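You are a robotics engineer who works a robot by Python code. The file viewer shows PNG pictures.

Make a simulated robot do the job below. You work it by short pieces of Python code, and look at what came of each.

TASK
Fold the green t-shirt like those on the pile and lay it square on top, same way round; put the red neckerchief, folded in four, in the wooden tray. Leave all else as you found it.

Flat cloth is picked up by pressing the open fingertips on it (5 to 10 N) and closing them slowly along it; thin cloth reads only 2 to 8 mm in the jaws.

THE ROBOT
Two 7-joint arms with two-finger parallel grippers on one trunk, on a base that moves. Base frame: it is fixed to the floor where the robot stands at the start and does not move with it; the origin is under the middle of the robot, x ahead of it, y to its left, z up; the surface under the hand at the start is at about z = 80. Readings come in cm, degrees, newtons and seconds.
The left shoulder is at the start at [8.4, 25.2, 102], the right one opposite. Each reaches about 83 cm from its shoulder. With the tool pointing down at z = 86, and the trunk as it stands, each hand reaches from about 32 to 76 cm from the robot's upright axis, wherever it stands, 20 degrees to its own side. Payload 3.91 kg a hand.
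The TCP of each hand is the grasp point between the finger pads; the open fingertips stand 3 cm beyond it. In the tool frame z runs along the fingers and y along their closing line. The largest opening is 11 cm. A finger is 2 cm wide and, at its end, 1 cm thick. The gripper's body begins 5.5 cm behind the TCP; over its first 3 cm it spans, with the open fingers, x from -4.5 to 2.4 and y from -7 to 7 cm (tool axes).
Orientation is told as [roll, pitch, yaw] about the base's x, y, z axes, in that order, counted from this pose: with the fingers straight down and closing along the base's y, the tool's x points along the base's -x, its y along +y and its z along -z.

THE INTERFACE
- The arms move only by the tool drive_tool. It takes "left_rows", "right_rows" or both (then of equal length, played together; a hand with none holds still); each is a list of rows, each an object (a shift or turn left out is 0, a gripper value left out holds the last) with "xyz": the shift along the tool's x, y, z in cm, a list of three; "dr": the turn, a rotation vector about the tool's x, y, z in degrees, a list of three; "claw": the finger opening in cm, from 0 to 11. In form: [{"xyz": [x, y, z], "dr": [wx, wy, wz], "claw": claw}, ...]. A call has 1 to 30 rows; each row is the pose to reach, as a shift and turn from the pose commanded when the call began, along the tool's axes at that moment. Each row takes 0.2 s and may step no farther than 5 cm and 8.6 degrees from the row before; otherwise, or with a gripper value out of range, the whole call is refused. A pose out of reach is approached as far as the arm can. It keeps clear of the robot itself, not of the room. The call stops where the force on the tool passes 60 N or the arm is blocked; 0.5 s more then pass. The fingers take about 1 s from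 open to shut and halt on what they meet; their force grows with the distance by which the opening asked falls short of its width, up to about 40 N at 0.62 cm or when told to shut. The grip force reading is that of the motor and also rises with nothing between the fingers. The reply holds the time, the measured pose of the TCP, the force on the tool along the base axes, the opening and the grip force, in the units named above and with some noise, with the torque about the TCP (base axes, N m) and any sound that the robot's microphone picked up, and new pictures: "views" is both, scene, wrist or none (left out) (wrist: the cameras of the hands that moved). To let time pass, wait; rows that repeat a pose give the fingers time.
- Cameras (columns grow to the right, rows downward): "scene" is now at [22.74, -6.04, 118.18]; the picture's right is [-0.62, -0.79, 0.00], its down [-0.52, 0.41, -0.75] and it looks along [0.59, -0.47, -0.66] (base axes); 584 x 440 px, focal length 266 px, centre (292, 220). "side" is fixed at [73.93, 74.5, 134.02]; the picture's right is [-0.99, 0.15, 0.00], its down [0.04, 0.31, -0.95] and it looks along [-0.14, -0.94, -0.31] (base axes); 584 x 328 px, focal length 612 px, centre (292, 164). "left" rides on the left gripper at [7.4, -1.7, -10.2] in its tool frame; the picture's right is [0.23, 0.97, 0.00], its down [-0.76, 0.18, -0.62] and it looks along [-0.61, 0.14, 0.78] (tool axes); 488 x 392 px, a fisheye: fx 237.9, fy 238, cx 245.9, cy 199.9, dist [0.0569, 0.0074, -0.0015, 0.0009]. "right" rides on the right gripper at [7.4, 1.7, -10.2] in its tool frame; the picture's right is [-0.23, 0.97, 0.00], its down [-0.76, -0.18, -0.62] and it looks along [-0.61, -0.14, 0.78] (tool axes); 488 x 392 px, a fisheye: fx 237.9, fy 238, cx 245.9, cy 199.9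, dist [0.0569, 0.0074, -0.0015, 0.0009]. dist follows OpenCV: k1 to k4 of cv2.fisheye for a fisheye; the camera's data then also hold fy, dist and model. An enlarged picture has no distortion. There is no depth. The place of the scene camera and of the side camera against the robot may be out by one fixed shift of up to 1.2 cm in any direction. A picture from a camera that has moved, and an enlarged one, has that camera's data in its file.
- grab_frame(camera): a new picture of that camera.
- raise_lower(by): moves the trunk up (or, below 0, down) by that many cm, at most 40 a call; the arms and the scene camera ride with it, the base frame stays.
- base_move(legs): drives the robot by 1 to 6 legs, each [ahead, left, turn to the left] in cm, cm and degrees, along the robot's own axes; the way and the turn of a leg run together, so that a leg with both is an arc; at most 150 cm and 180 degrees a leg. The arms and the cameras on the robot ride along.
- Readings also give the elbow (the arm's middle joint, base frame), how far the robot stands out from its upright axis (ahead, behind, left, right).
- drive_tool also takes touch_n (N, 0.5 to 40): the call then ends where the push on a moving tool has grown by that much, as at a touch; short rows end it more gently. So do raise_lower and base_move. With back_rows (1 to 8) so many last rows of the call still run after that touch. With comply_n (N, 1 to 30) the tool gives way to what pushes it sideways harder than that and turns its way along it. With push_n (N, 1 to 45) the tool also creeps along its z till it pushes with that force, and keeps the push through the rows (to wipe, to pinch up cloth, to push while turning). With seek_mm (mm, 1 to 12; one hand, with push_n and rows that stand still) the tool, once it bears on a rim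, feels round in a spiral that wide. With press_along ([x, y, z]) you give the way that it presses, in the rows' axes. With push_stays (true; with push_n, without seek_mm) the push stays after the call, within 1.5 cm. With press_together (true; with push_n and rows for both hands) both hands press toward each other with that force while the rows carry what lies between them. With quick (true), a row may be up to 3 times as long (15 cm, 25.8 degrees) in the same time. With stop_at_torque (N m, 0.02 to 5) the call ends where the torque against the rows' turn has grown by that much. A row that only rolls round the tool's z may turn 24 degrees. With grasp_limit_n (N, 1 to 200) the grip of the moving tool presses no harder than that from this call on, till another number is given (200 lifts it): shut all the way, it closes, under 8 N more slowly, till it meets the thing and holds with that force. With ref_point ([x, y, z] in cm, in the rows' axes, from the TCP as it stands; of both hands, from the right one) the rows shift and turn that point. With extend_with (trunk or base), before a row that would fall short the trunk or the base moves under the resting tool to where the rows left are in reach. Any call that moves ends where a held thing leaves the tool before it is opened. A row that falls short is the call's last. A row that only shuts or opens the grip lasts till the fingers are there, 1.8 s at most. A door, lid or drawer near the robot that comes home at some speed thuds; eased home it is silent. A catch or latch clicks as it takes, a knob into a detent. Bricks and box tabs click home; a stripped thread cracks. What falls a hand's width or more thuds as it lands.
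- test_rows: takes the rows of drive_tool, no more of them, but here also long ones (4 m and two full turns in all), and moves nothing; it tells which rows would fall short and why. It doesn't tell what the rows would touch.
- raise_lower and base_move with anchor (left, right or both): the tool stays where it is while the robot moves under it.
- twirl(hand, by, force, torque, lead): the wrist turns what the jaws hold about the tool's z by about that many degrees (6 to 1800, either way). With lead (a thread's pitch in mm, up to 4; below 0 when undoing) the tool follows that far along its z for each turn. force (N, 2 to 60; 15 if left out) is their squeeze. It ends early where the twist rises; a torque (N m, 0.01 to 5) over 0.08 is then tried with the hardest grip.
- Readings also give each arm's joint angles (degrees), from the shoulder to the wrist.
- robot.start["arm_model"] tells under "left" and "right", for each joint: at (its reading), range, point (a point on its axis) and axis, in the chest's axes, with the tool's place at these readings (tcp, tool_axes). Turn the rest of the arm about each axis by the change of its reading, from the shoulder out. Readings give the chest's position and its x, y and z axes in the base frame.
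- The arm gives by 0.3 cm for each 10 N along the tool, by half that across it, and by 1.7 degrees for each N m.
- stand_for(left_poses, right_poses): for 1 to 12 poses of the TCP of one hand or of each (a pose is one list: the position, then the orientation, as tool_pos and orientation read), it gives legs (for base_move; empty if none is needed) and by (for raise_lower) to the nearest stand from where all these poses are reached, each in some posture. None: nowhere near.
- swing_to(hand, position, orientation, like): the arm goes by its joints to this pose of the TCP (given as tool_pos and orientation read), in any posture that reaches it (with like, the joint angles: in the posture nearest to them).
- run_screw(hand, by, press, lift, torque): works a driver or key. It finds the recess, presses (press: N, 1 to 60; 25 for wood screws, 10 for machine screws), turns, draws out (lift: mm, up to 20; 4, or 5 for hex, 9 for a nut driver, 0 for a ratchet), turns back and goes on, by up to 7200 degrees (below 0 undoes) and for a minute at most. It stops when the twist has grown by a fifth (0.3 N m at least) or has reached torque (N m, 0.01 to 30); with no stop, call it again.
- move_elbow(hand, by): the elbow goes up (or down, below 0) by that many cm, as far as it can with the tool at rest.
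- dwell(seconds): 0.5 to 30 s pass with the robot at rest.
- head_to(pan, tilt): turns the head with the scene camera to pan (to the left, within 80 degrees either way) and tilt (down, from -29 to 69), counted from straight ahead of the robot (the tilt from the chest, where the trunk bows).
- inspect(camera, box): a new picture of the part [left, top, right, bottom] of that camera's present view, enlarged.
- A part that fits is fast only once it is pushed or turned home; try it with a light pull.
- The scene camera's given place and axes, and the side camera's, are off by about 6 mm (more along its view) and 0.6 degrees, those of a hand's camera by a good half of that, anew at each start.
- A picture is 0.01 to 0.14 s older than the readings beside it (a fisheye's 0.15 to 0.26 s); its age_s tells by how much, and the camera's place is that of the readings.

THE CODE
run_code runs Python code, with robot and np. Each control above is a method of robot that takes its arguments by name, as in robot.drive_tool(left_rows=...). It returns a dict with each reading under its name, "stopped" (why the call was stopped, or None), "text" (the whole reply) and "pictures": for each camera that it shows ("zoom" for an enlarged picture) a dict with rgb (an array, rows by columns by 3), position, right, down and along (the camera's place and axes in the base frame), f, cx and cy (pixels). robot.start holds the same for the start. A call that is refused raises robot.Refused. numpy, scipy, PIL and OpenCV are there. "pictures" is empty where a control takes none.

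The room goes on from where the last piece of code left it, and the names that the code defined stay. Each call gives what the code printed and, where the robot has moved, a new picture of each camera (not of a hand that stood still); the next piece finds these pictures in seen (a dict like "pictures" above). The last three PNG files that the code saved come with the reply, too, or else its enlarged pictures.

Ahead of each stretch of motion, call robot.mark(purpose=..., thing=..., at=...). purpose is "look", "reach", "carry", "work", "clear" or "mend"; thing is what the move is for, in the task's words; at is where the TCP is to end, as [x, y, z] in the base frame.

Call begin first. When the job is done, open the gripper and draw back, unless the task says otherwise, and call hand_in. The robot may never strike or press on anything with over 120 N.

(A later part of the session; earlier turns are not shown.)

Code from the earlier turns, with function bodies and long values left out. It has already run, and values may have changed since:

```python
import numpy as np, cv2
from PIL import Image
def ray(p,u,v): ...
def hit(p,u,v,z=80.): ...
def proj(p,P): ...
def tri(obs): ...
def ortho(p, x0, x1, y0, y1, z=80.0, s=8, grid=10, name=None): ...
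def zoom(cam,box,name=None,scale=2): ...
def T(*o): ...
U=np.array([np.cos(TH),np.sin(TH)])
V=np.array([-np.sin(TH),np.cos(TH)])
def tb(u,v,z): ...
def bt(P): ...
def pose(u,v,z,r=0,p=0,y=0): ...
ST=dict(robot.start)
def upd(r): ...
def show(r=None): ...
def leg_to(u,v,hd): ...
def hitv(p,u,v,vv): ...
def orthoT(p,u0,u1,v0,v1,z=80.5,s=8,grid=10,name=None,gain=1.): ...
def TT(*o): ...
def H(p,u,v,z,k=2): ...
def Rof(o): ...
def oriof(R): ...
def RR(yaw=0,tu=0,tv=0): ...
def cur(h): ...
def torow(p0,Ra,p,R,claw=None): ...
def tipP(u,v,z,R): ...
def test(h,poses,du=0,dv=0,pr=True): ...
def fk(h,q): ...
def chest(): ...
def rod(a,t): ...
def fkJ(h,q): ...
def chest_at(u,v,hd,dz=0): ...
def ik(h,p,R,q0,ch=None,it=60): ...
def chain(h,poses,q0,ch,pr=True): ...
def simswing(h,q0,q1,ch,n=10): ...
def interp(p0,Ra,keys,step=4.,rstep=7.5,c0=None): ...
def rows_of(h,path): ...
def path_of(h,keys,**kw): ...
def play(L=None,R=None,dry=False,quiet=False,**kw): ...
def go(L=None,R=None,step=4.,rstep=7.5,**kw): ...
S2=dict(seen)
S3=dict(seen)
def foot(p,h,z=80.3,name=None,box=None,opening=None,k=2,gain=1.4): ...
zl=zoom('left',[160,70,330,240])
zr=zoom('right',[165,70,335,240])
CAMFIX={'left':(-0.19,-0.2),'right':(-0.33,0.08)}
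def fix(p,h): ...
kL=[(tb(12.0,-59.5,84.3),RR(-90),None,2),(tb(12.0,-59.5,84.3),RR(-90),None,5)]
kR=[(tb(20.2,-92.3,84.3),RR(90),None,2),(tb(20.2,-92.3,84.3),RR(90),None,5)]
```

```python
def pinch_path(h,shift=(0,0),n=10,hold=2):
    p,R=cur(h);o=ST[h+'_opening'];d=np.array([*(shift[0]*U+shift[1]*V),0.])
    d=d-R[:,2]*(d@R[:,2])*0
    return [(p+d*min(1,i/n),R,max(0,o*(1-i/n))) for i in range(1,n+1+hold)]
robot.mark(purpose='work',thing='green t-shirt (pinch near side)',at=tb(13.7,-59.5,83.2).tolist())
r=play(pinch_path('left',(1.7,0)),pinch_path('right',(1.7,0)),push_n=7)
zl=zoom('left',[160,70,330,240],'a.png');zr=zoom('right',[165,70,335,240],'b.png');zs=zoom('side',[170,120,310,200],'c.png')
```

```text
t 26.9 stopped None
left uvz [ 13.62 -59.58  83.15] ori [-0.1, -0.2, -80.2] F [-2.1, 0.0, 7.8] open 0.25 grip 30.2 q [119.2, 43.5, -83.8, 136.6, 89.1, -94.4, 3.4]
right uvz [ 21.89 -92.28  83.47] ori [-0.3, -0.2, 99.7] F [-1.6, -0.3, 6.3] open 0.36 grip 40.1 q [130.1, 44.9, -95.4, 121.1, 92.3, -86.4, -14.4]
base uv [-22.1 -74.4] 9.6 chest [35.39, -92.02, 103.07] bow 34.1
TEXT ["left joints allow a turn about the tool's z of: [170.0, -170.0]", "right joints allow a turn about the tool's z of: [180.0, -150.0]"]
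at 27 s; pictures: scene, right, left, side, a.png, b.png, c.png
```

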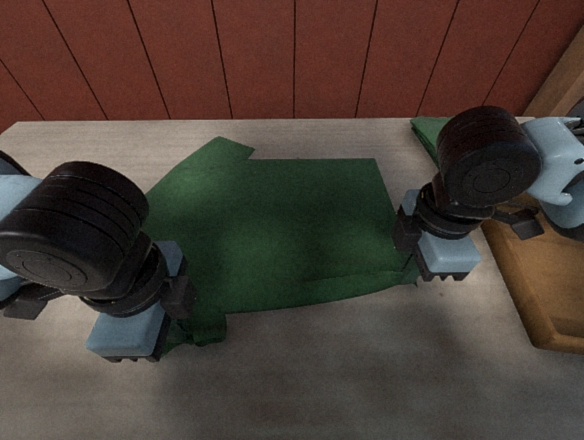

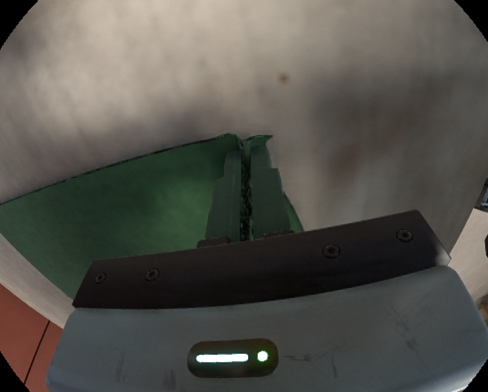

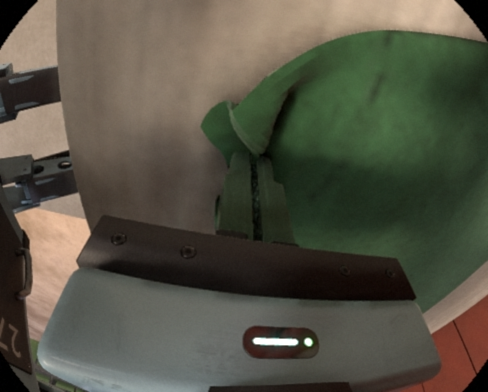

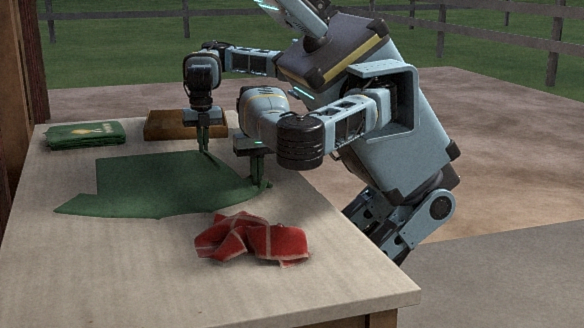

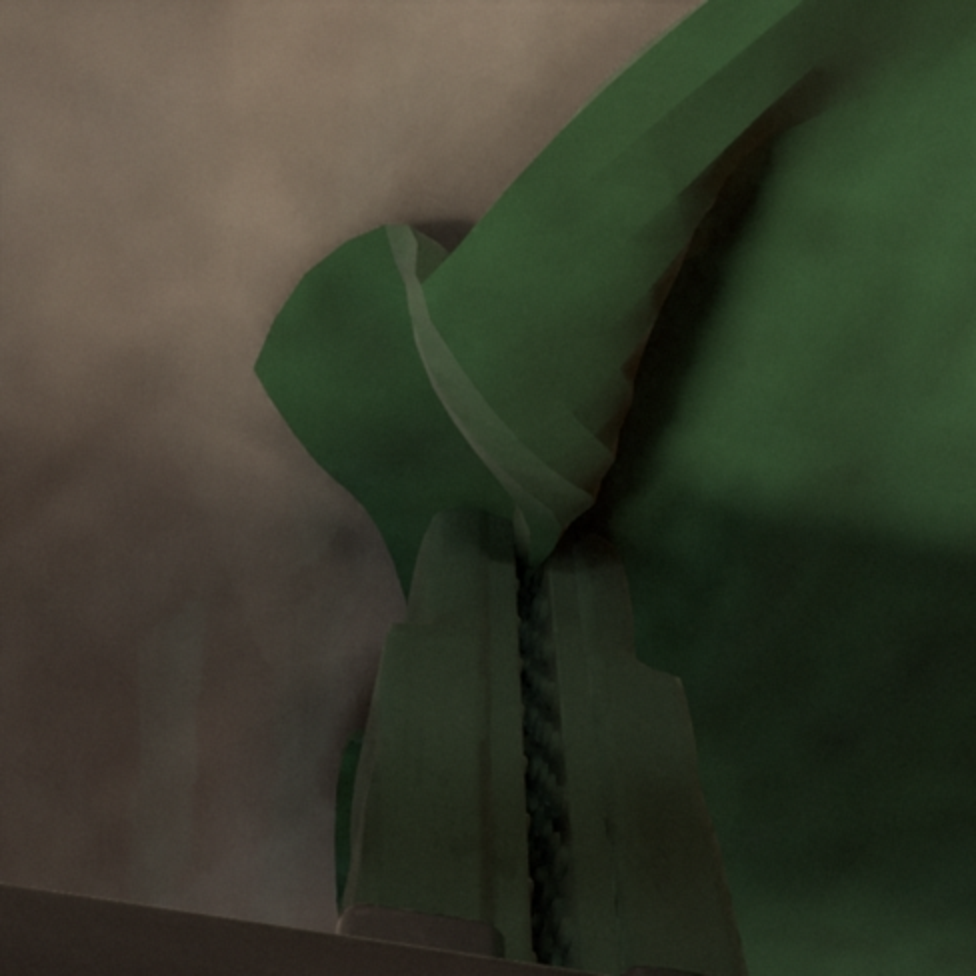

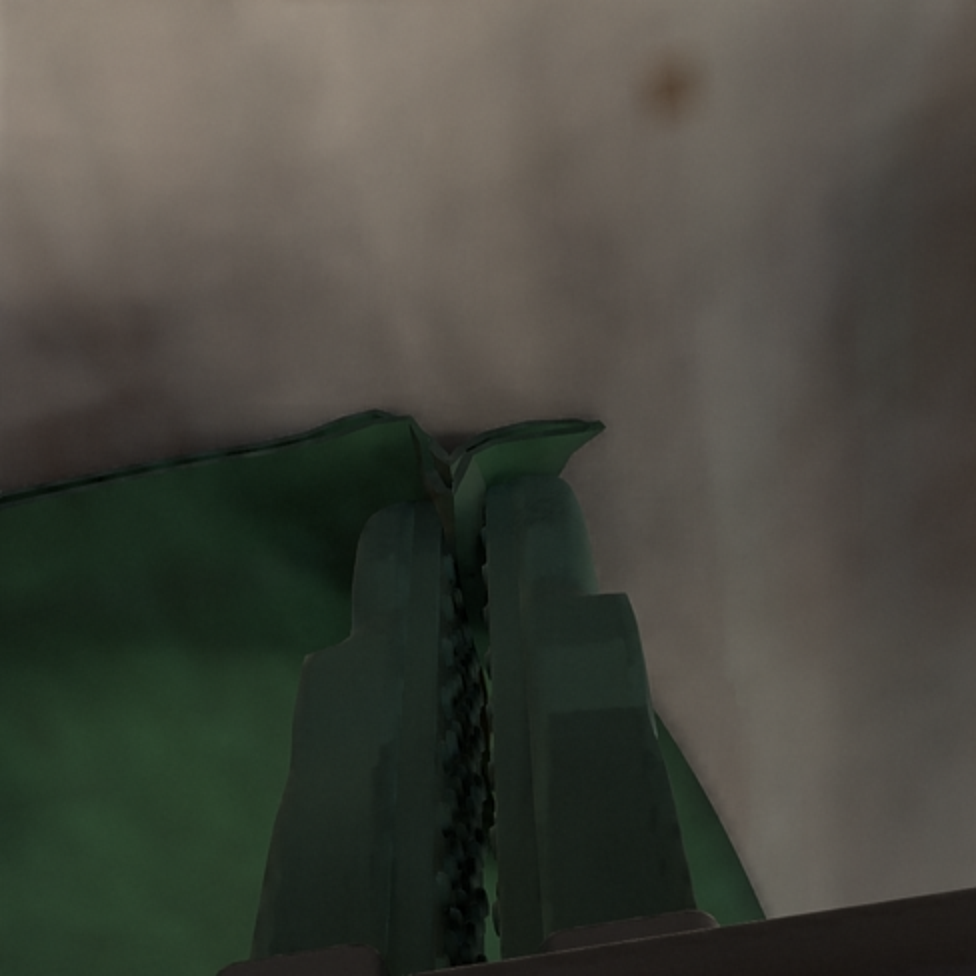

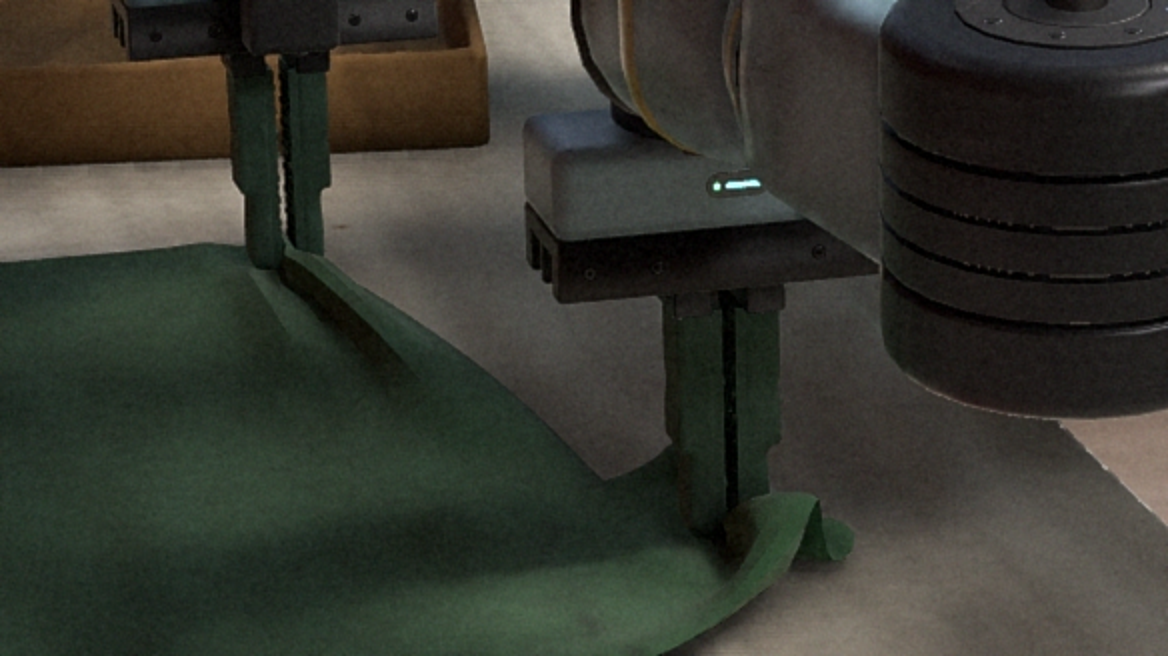

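```python
S4=dict(seen)
for nm,S in(('before',S3),('now',S4)):
    im=S['scene']['rgb'].astype(float);g=(im[...,1]-im[...,0])
    col=[150+np.argmax(cv2.GaussianBlur(g,(5,1),0)[150:175,c]>6) for c in(270,300,340,365)]
    print(nm,[bt(hit(S['scene'],c,rw,80.3)).round(1)[:2].tolist() for c,rw in zip((270,300,340,365),col)])
def arc(h,yaw,u1,z1,hh,tilt,n=14,v1=None):
    p,R=cur(h);t=bt(p+3*R[:,2]);u0,v0,z0=t;v1=v0 if v1 is None else v1;out=[]
    for i in range(1,n+1):
        s=i/n;a=np.pi*s
        w=(1-np.cos(a))/2;Rn=RR(yaw,tilt*s)
        out.append((tipP(u0+(u1-u0)*w,v0+(v1-v0)*w,z0+(z1-z0)*w+hh*np.sin(a),Rn),Rn,None))
    return out
AL=arc('left',-90,34.2,82.3,7.5,-30,n=16);AR=arc('right',90,26.2,81.9,1.9,-42,n=16)
r=play(AL,AR,dry=True)
if 'every row' in r['text']:
    robot.mark(purpose='work',thing='green t-shirt (fold near side in)',at=AL[-1][0].tolist())
    r=play(AL,AR)
    zs=zoom('side',[120,110,310,230],'c.png')
```

```text
before [[54.5, -69.7], [54.5, -76.8], [54.8, -86.3], [54.8, -92.2]]
now [[53.7, -69.8], [53.7, -76.8], [54.1, -86.2], [54.0, -92.1]]
16 rows: every row is in reach
t 30.5 stopped None
left uvz [ 35.75 -59.64  84.71] ori [-29.6, 0.6, -80.1] F [0.1, -1.1, -0.2] open 0.25 grip 29.7 q [127.6, 15.7, -98.1, 53.4, 114.9, -109.3, -49.5]
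right uvz [ 28.33 -92.25  83.89] ori [42.4, -0.1, 99.8] F [0.2, -0.2, -0.1] open 0.34 grip 40.1 q [128.3, 24.6, -104.0, 70.0, 127.3, -109.9, -43.6]
base uv [-22.1 -74.4] 9.5 chest [35.49, -92.01, 103.03] bow 34.2
TEXT ["left joints allow a turn about the tool's z of: [120.0, -230.0]", "right joints allow a turn about the tool's z of: [230.0, -130.0]"]
at 31 s; pictures: scene, right, left, side, c.png
```

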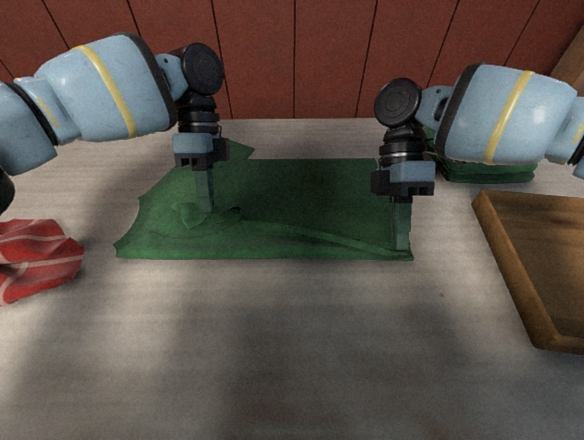

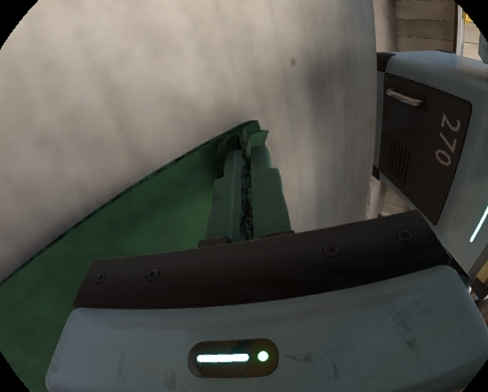

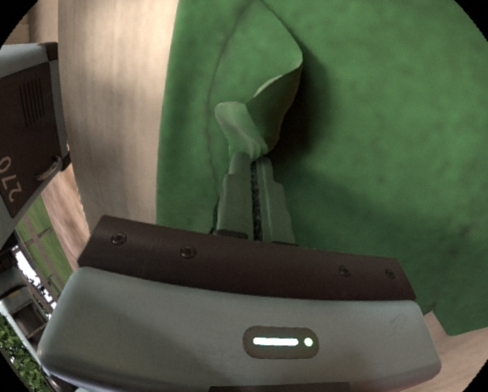

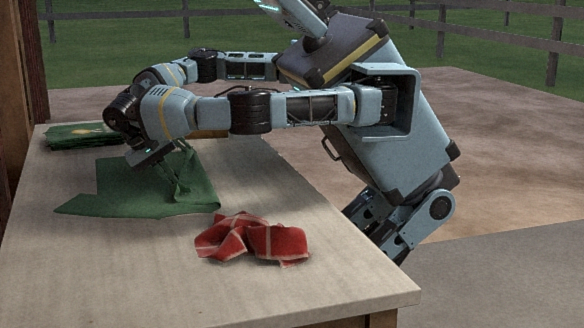

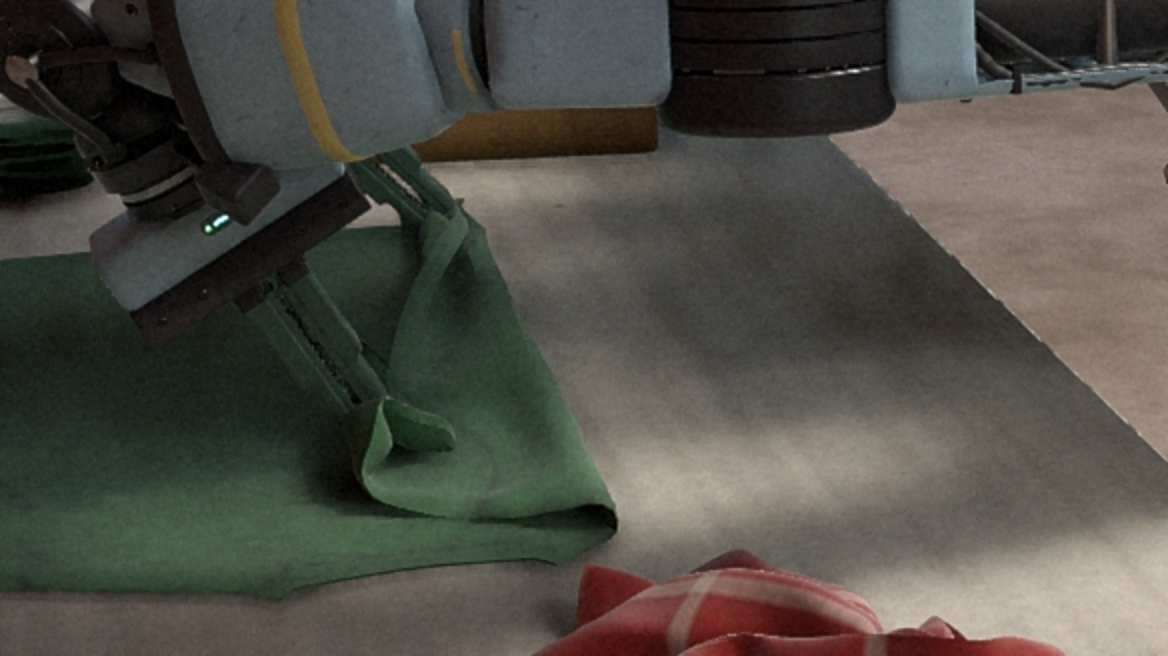

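```python
S5=dict(seen)
orthoT(S5['scene'],10,70,-105,-35,z=80.3,s=14,grid=5,gain=1.5,name='a.png')
zr=zoom('right',[165,70,335,240],'b.png')
a=orthoT(fix(S5['left'],'left'),10,70,-75,-35,z=80.5,s=10,grid=5,gain=1.2);b=orthoT(fix(S5['right'],'right'),10,70,-115,-75,z=80.5,s=10,grid=5,gain=1.5)
Image.fromarray(np.hstack([a,b])).save('c.png')
```

```text
at 31 s; pictures: a.png, b.png, c.png
```

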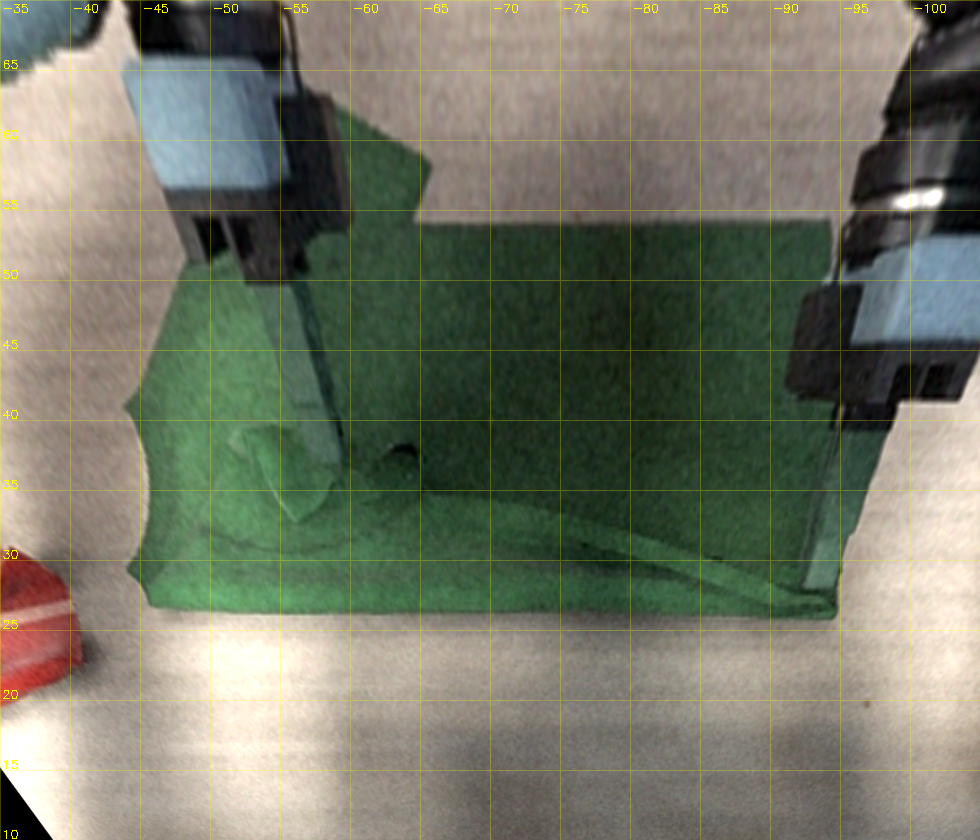

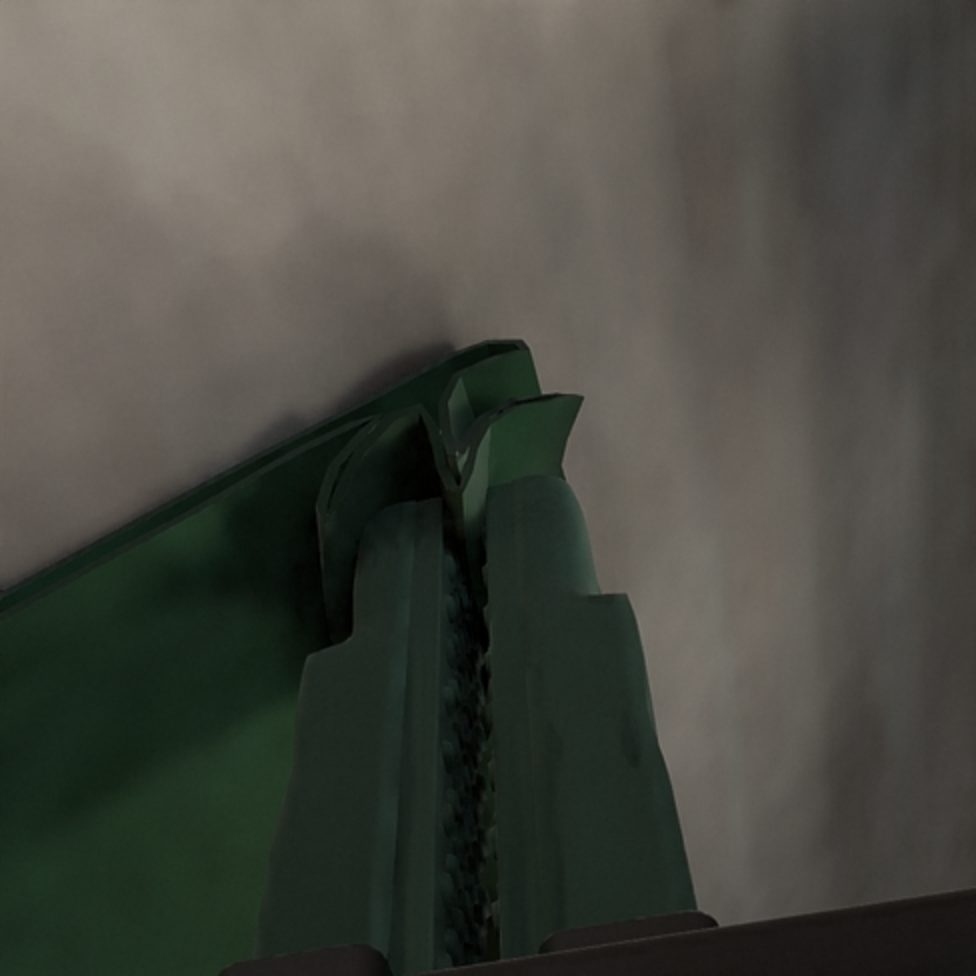

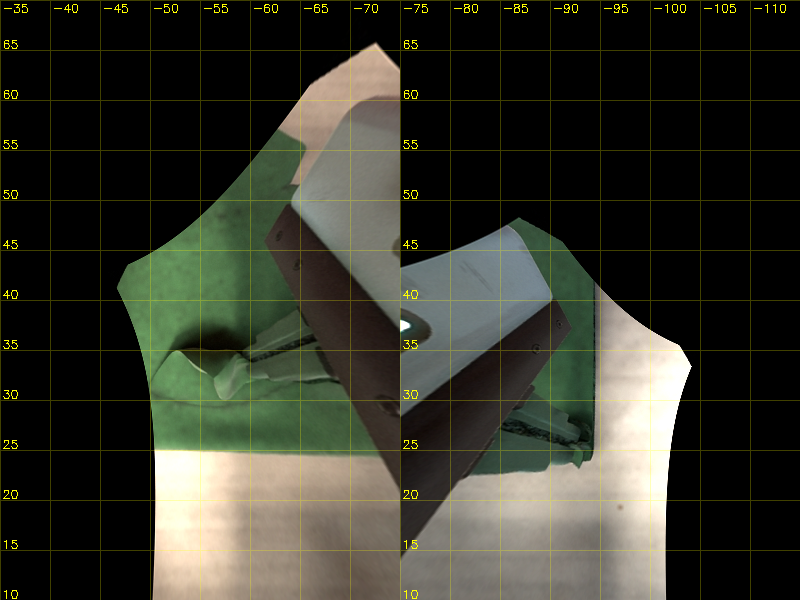

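```python
def tip(h): p,R=cur(h);return bt(p+3*R[:,2])
def K(u,v,z,R,c=None,n=None):
    k=(tipP(u,v,z,R),R,c);return k if n is None else k+(n,)
tl=tip('left');tr=tip('right');print(tl,tr)
kL=[K(tl[0]-1.2,tl[1],tl[2]+.4,RR(-90,-30),2.6,4),K(41,tl[1]+1,82.6,RR(-90,-12),2.6,6),K(44,-58,90,RR(-90,0),4,3)]
kR=[K(tr[0]-0.9,tr[1],tr[2]+.7,RR(90,-42),2.6,4),K(32.5,tr[1],82.6,RR(90,-18),2.6,6),K(36,-92,90,RR(90,0),4,3)]
r=go(kL,kR,dry=True)
if 'every row' in r['text']:
    robot.mark(purpose='clear',thing='green t-shirt (near side)',at=kL[-1][0].tolist())
    r=go(kL,kR)
    zs=zoom('side',[120,110,310,230],'c.png')
```

```text
[ 34.27109853 -59.61445624  82.10165824] [ 26.30857403 -92.25210833  81.67463735]
13 rows: every row is in reach
t 33.8 stopped None
left uvz [ 44.1  -57.87  92.97] ori [-0.5, -0.4, -80.6] F [0.3, 0.1, 0.1] open 4.03 grip 0.2 q [137.1, 18.6, -96.0, 55.2, 101.4, -95.3, -53.4]
right uvz [ 35.93 -92.08  92.98] ori [0.1, 0.2, 99.5] F [0.0, -0.2, 0.2] open 3.98 grip 0.0 q [143.0, 30.4, -100.8, 83.8, 105.8, -90.7, -38.2]
base uv [-22.1 -74.4] 9.5 chest [35.5, -92.01, 103.06] bow 34.2
TEXT ["left joints allow a turn about the tool's z of: [120.0, -230.0]", "right joints allow a turn about the tool's z of: [220.0, -130.0]"]
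at 34 s; pictures: scene, right, left, side, c.png
```

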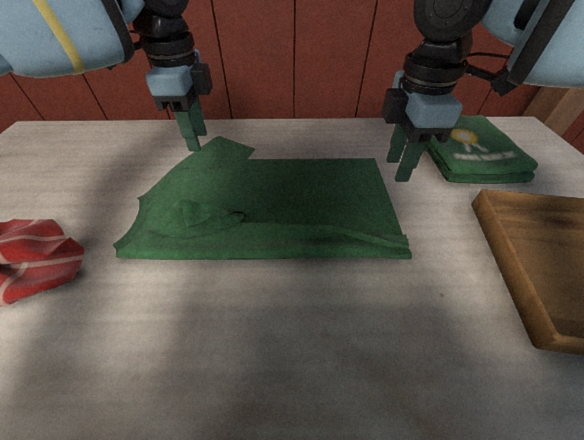

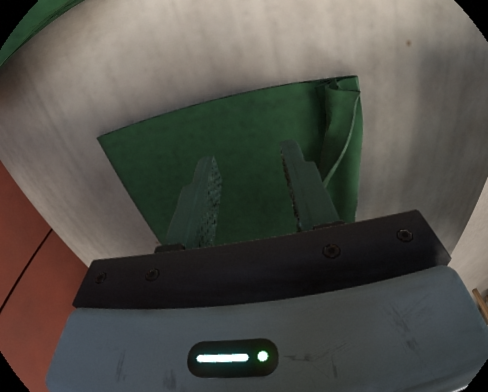

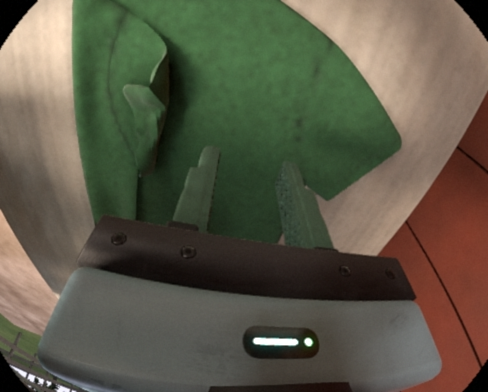

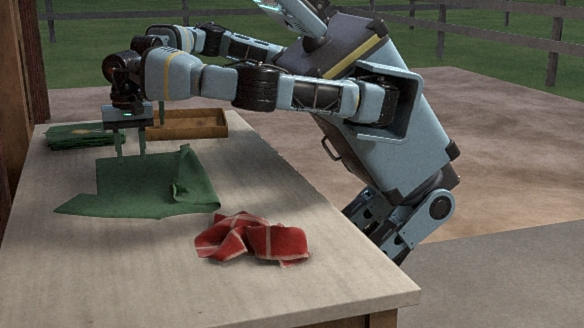

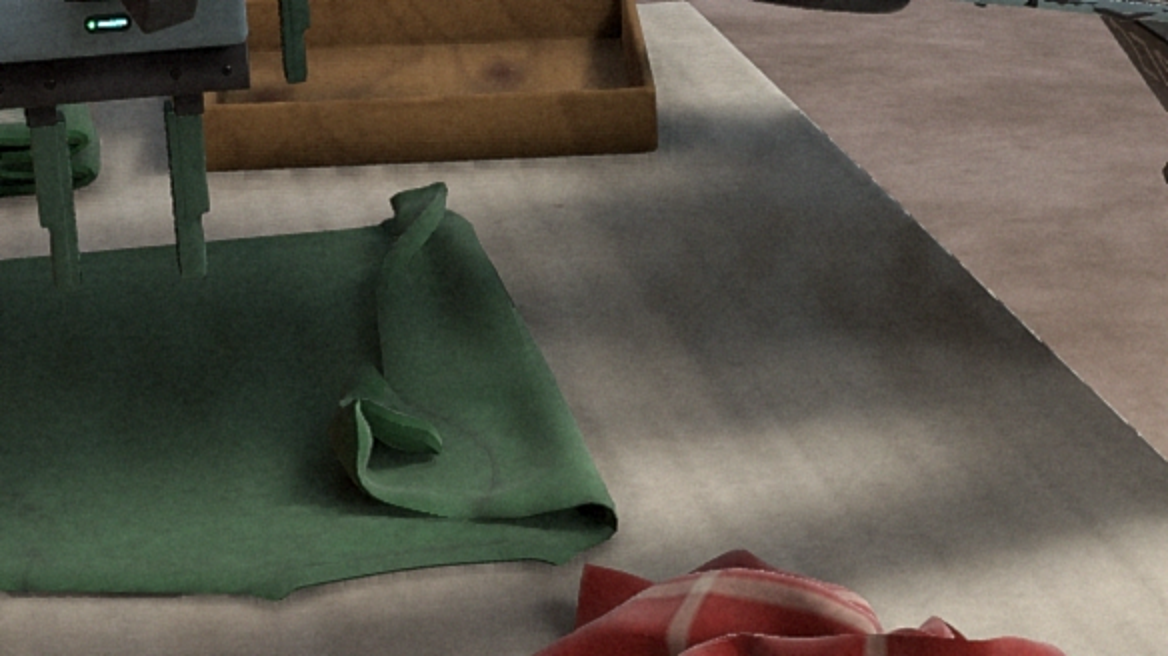

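```python
S6=dict(seen)
zl=zoom('left',[60,20,240,220],'a.png');zr=zoom('right',[280,55,420,215],'b.png');zc=zoom('scene',[105,165,425,285],'c.png')
for n in 'abc':
    im=np.array(Image.open(n+'.png')).astype(float);Image.fromarray(np.clip(im*1.7,0,255).astype(np.uint8)).save(n+'.png')
```

```text
at 34 s; pictures: a.png, b.png, c.png
```

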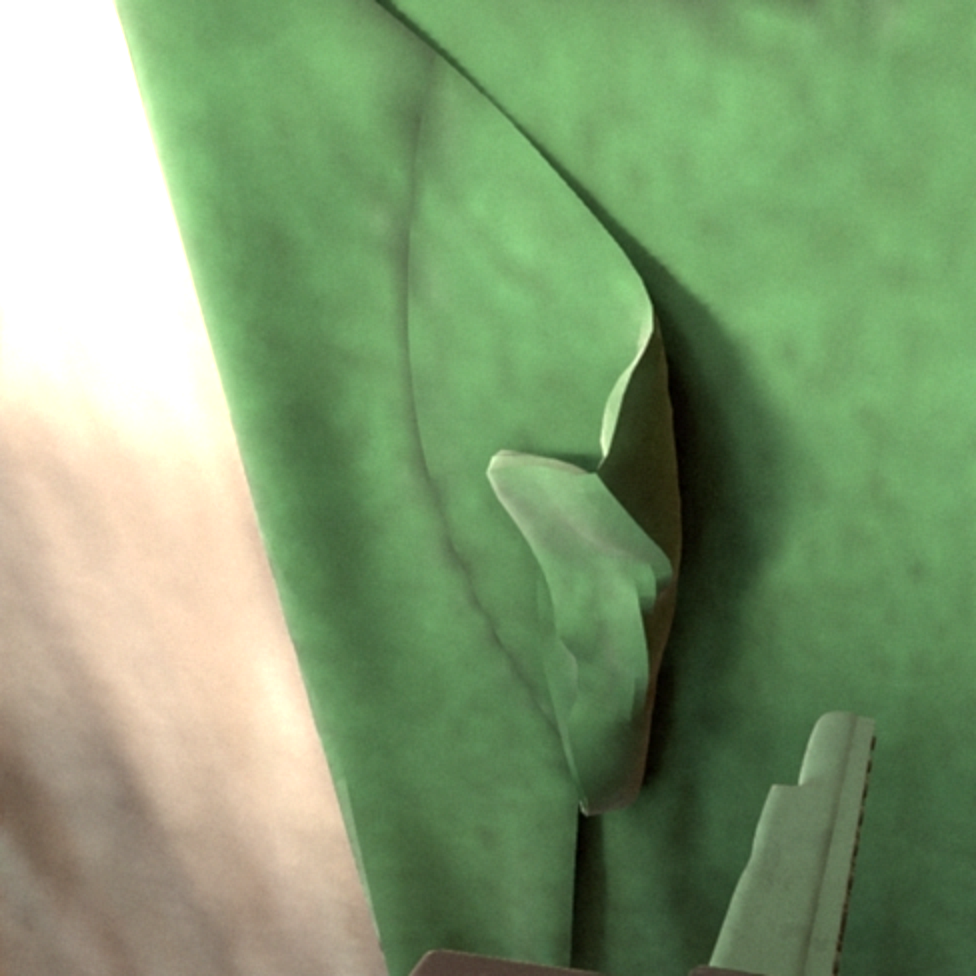

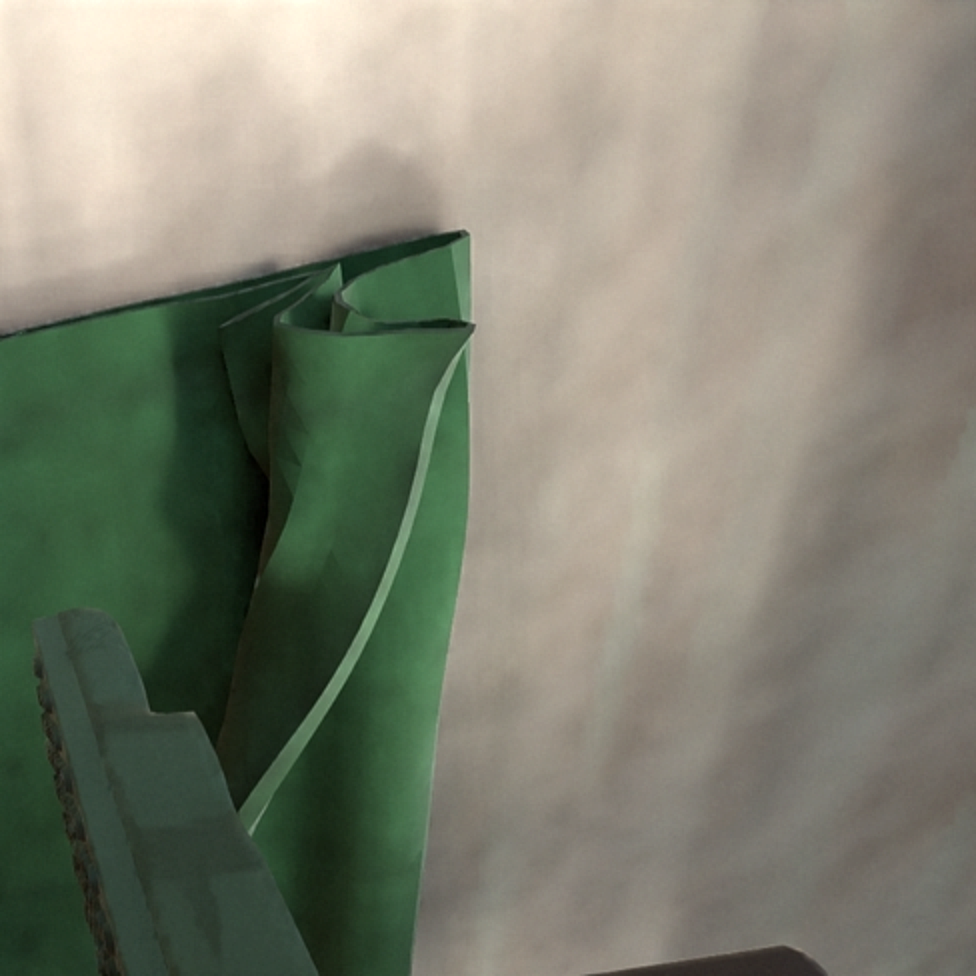

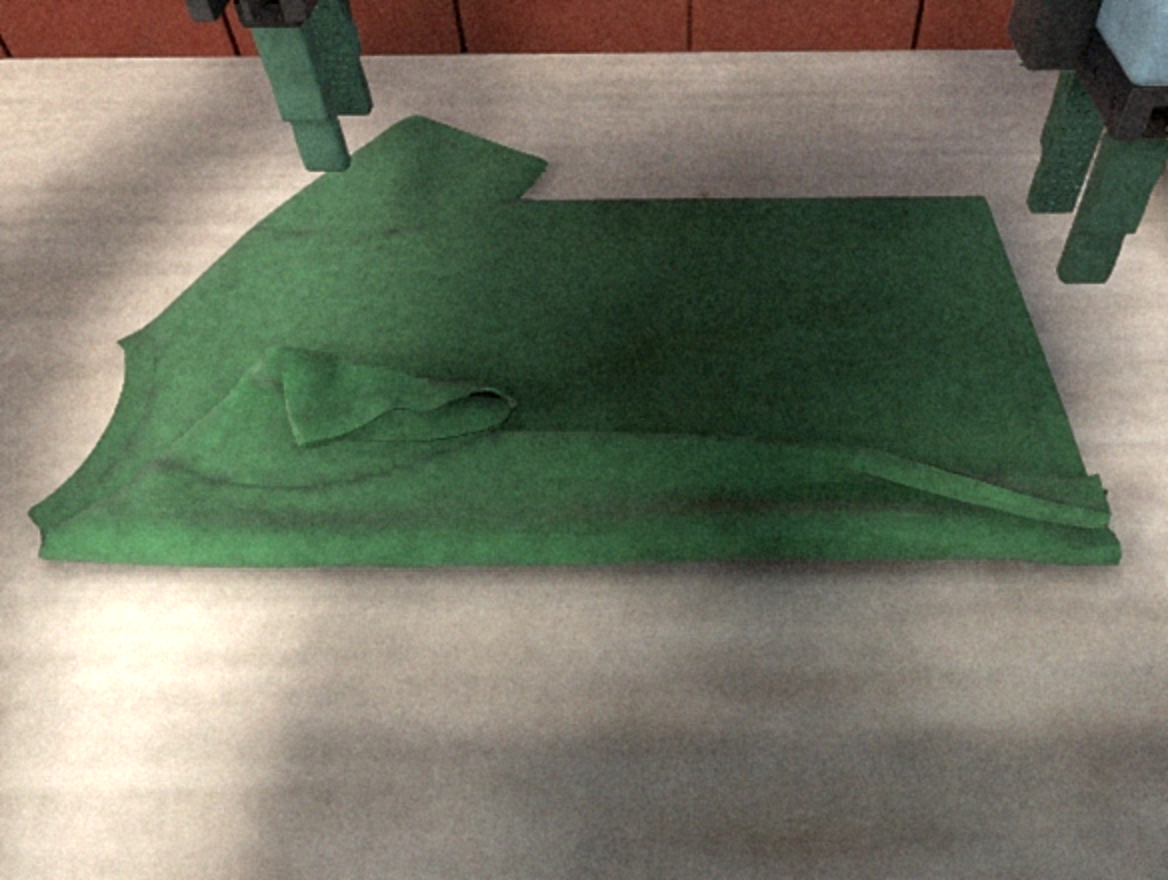

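```python
zlf=fix(zl,'left');zrf=fix(zr,'right')
print('hem tail',TT((zrf,473,325),(zs,443,184)),TT((zrf,473,325),(zc,1108,522)))
print('hem loop top',TT((zrf,276,320),(zs,391,198)),TT((zrf,276,320),(zc,1100,476)))
print('hem fold',H(zrf,468,232,81),H(zrf,468,232,80.5))
print('cuff tail',TT((zlf,490,465),(zs,440,445)),TT((zlf,490,465),(zc,299,444)))
print('cuff top',TT((zlf,600,468),(zs,357,402)),TT((zlf,600,468),(zc,282,350)))
print('cuff low corner',TT((zlf,588,812),(zc,514,403)))
```

```text
hem tail (array([ 25.3, -93.3,  83.3]), [0.34, 0.34]) (array([ 26. , -93.2,  83.5]), [0.32, 0.32])
hem loop top (array([ 28.2, -94. ,  82.6]), [0.43, 0.43]) (array([ 28.9, -93.8,  82.9]), [0.3, 0.3])
hem fold [ 24.9 -94.2  81. ] [ 24.7 -94.1  80.5]
cuff tail (array([ 31.4, -56.7,  81.8]), [0.44, 0.44]) (array([ 32. , -56.6,  82. ]), [0.04, 0.04])
cuff top (array([ 35.1, -55.4,  84.7]), [0.44, 0.44]) (array([ 35.6, -55.4,  84.6]), [0.11, 0.11])
cuff low corner (array([ 33.9, -66.3,  82.4]), [0.36, 0.36])
at 34 s; pictures: none, as the robot has not moved
```

```python
kL=[K(30,-58.6,88,RR(-90,10),0.3,4),K(28.6,-58.6,81.3,RR(-90,10),0.3,3),K(32,-58.6,81.0,RR(-90,10),0.3,3),K(44.5,-58.6,80.8,RR(-90,5),0.3,10),K(47,-58.6,88,RR(-90,0),0.3,3)]
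kR=[K(23,-91.5,87.5,RR(90,10),0.3,4),K(22.6,-91.5,82.0,RR(90,10),0.3,3),K(25.8,-91.5,81.8,RR(90,10),0.3,3),K(28.5,-91.5,81.2,RR(90,8),0.3,3),K(35.5,-91.5,81.0,RR(90,5),0.3,7),K(39,-91.5,88,RR(90,0),0.3,3)]
r=go(kL,kR,dry=True)
if 'every row' in r['text']:
    robot.mark(purpose='work',thing='green t-shirt (smooth the folded-in cuff and hem)',at=kL[-2][0].tolist())
    r=go(kL,kR)
    zs=zoom('side',[120,110,310,230],'c.png')
    zc=zoom('scene',[105,130,425,285],'b.png')
```

```text
23 rows: every row is in reach
t 39.0 stopped None
left uvz [ 46.95 -58.59  90.99] ori [0.3, 0.0, -79.9] F [0.2, 0.4, 0.1] open 0.28 grip 0.1 q [133.9, 11.9, -95.6, 42.2, 98.6, -94.1, -59.0]
right uvz [ 38.96 -91.49  90.97] ori [-0.5, -0.3, 99.9] F [0.1, -0.4, -0.3] open 0.2 grip 0.1 q [138.8, 26.9, -99.7, 76.0, 102.9, -89.5, -42.5]
base uv [-22.1 -74.4] 9.6 chest [35.45, -92.0, 103.27] bow 34.1
TEXT ["left joints allow a turn about the tool's z of: [110.0, -230.0]", "right joints allow a turn about the tool's z of: [220.0, -130.0]"]
at 39 s; pictures: scene, right, left, side, c.png, b.png
```

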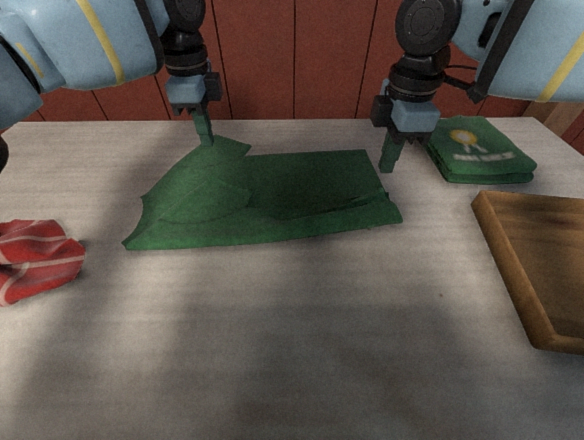

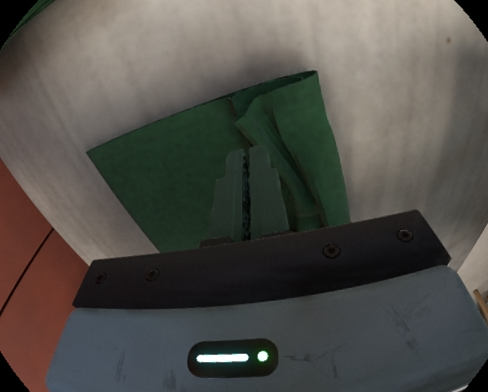

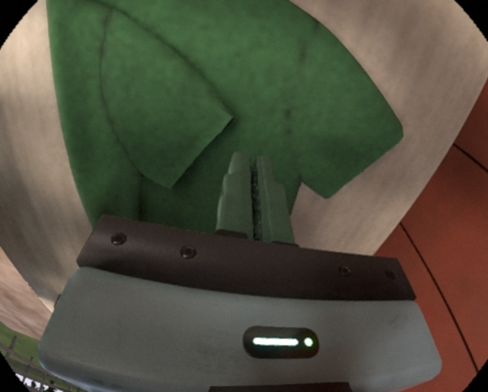

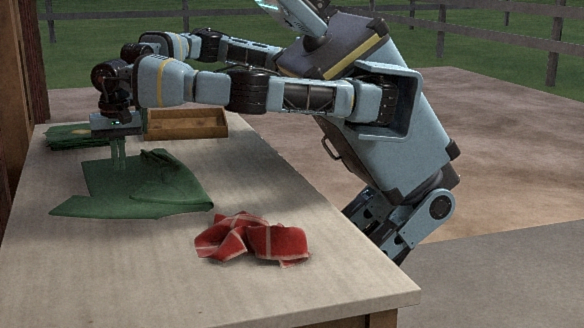

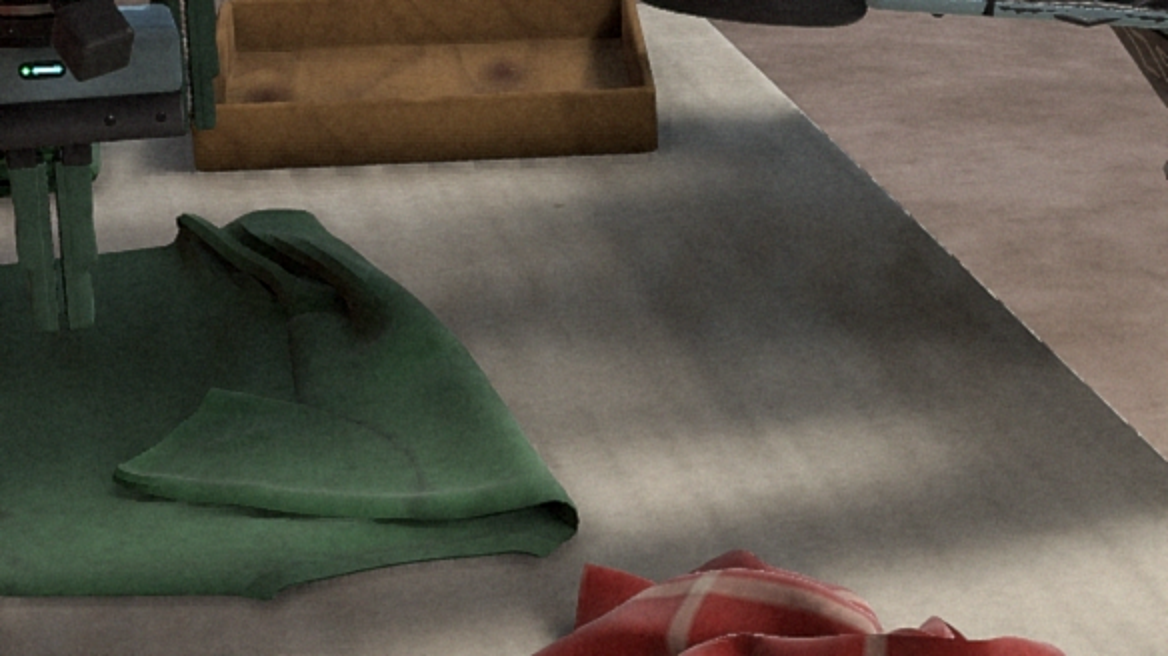

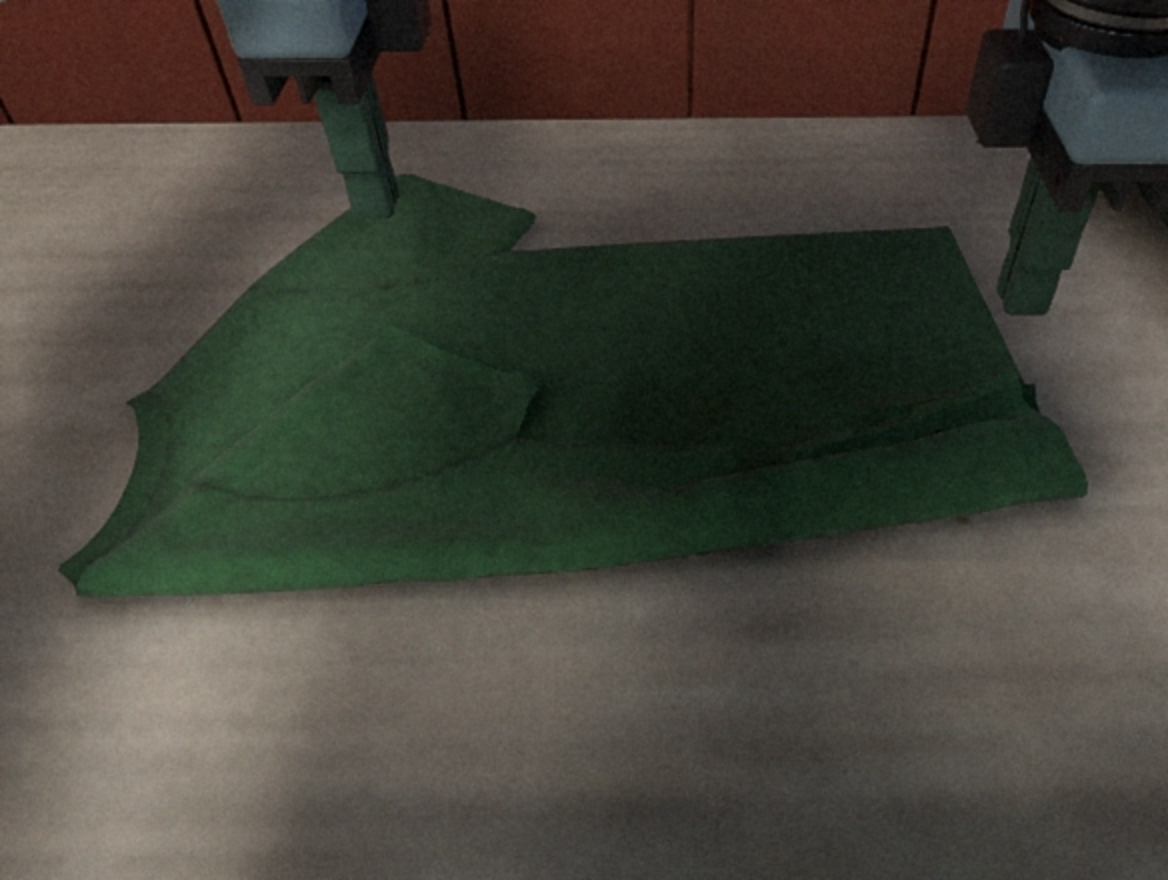

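```python
S7=dict(seen)
def bright(n,g=1.7):
    im=np.array(Image.open(n)).astype(float);Image.fromarray((255*np.clip(im*g/255,0,1)**.85).astype(np.uint8)).save(n)
orthoT(zc,15,70,-105,-35,z=80.3,s=14,grid=5,gain=2,name='a.png')
zr=zoom('right',[200,50,370,220],'b.png');bright('b.png',2)
zs2=zoom('side',[115,135,225,197],'c.png');bright('c.png')
```

```text
at 39 s; pictures: a.png, b.png, c.png
```

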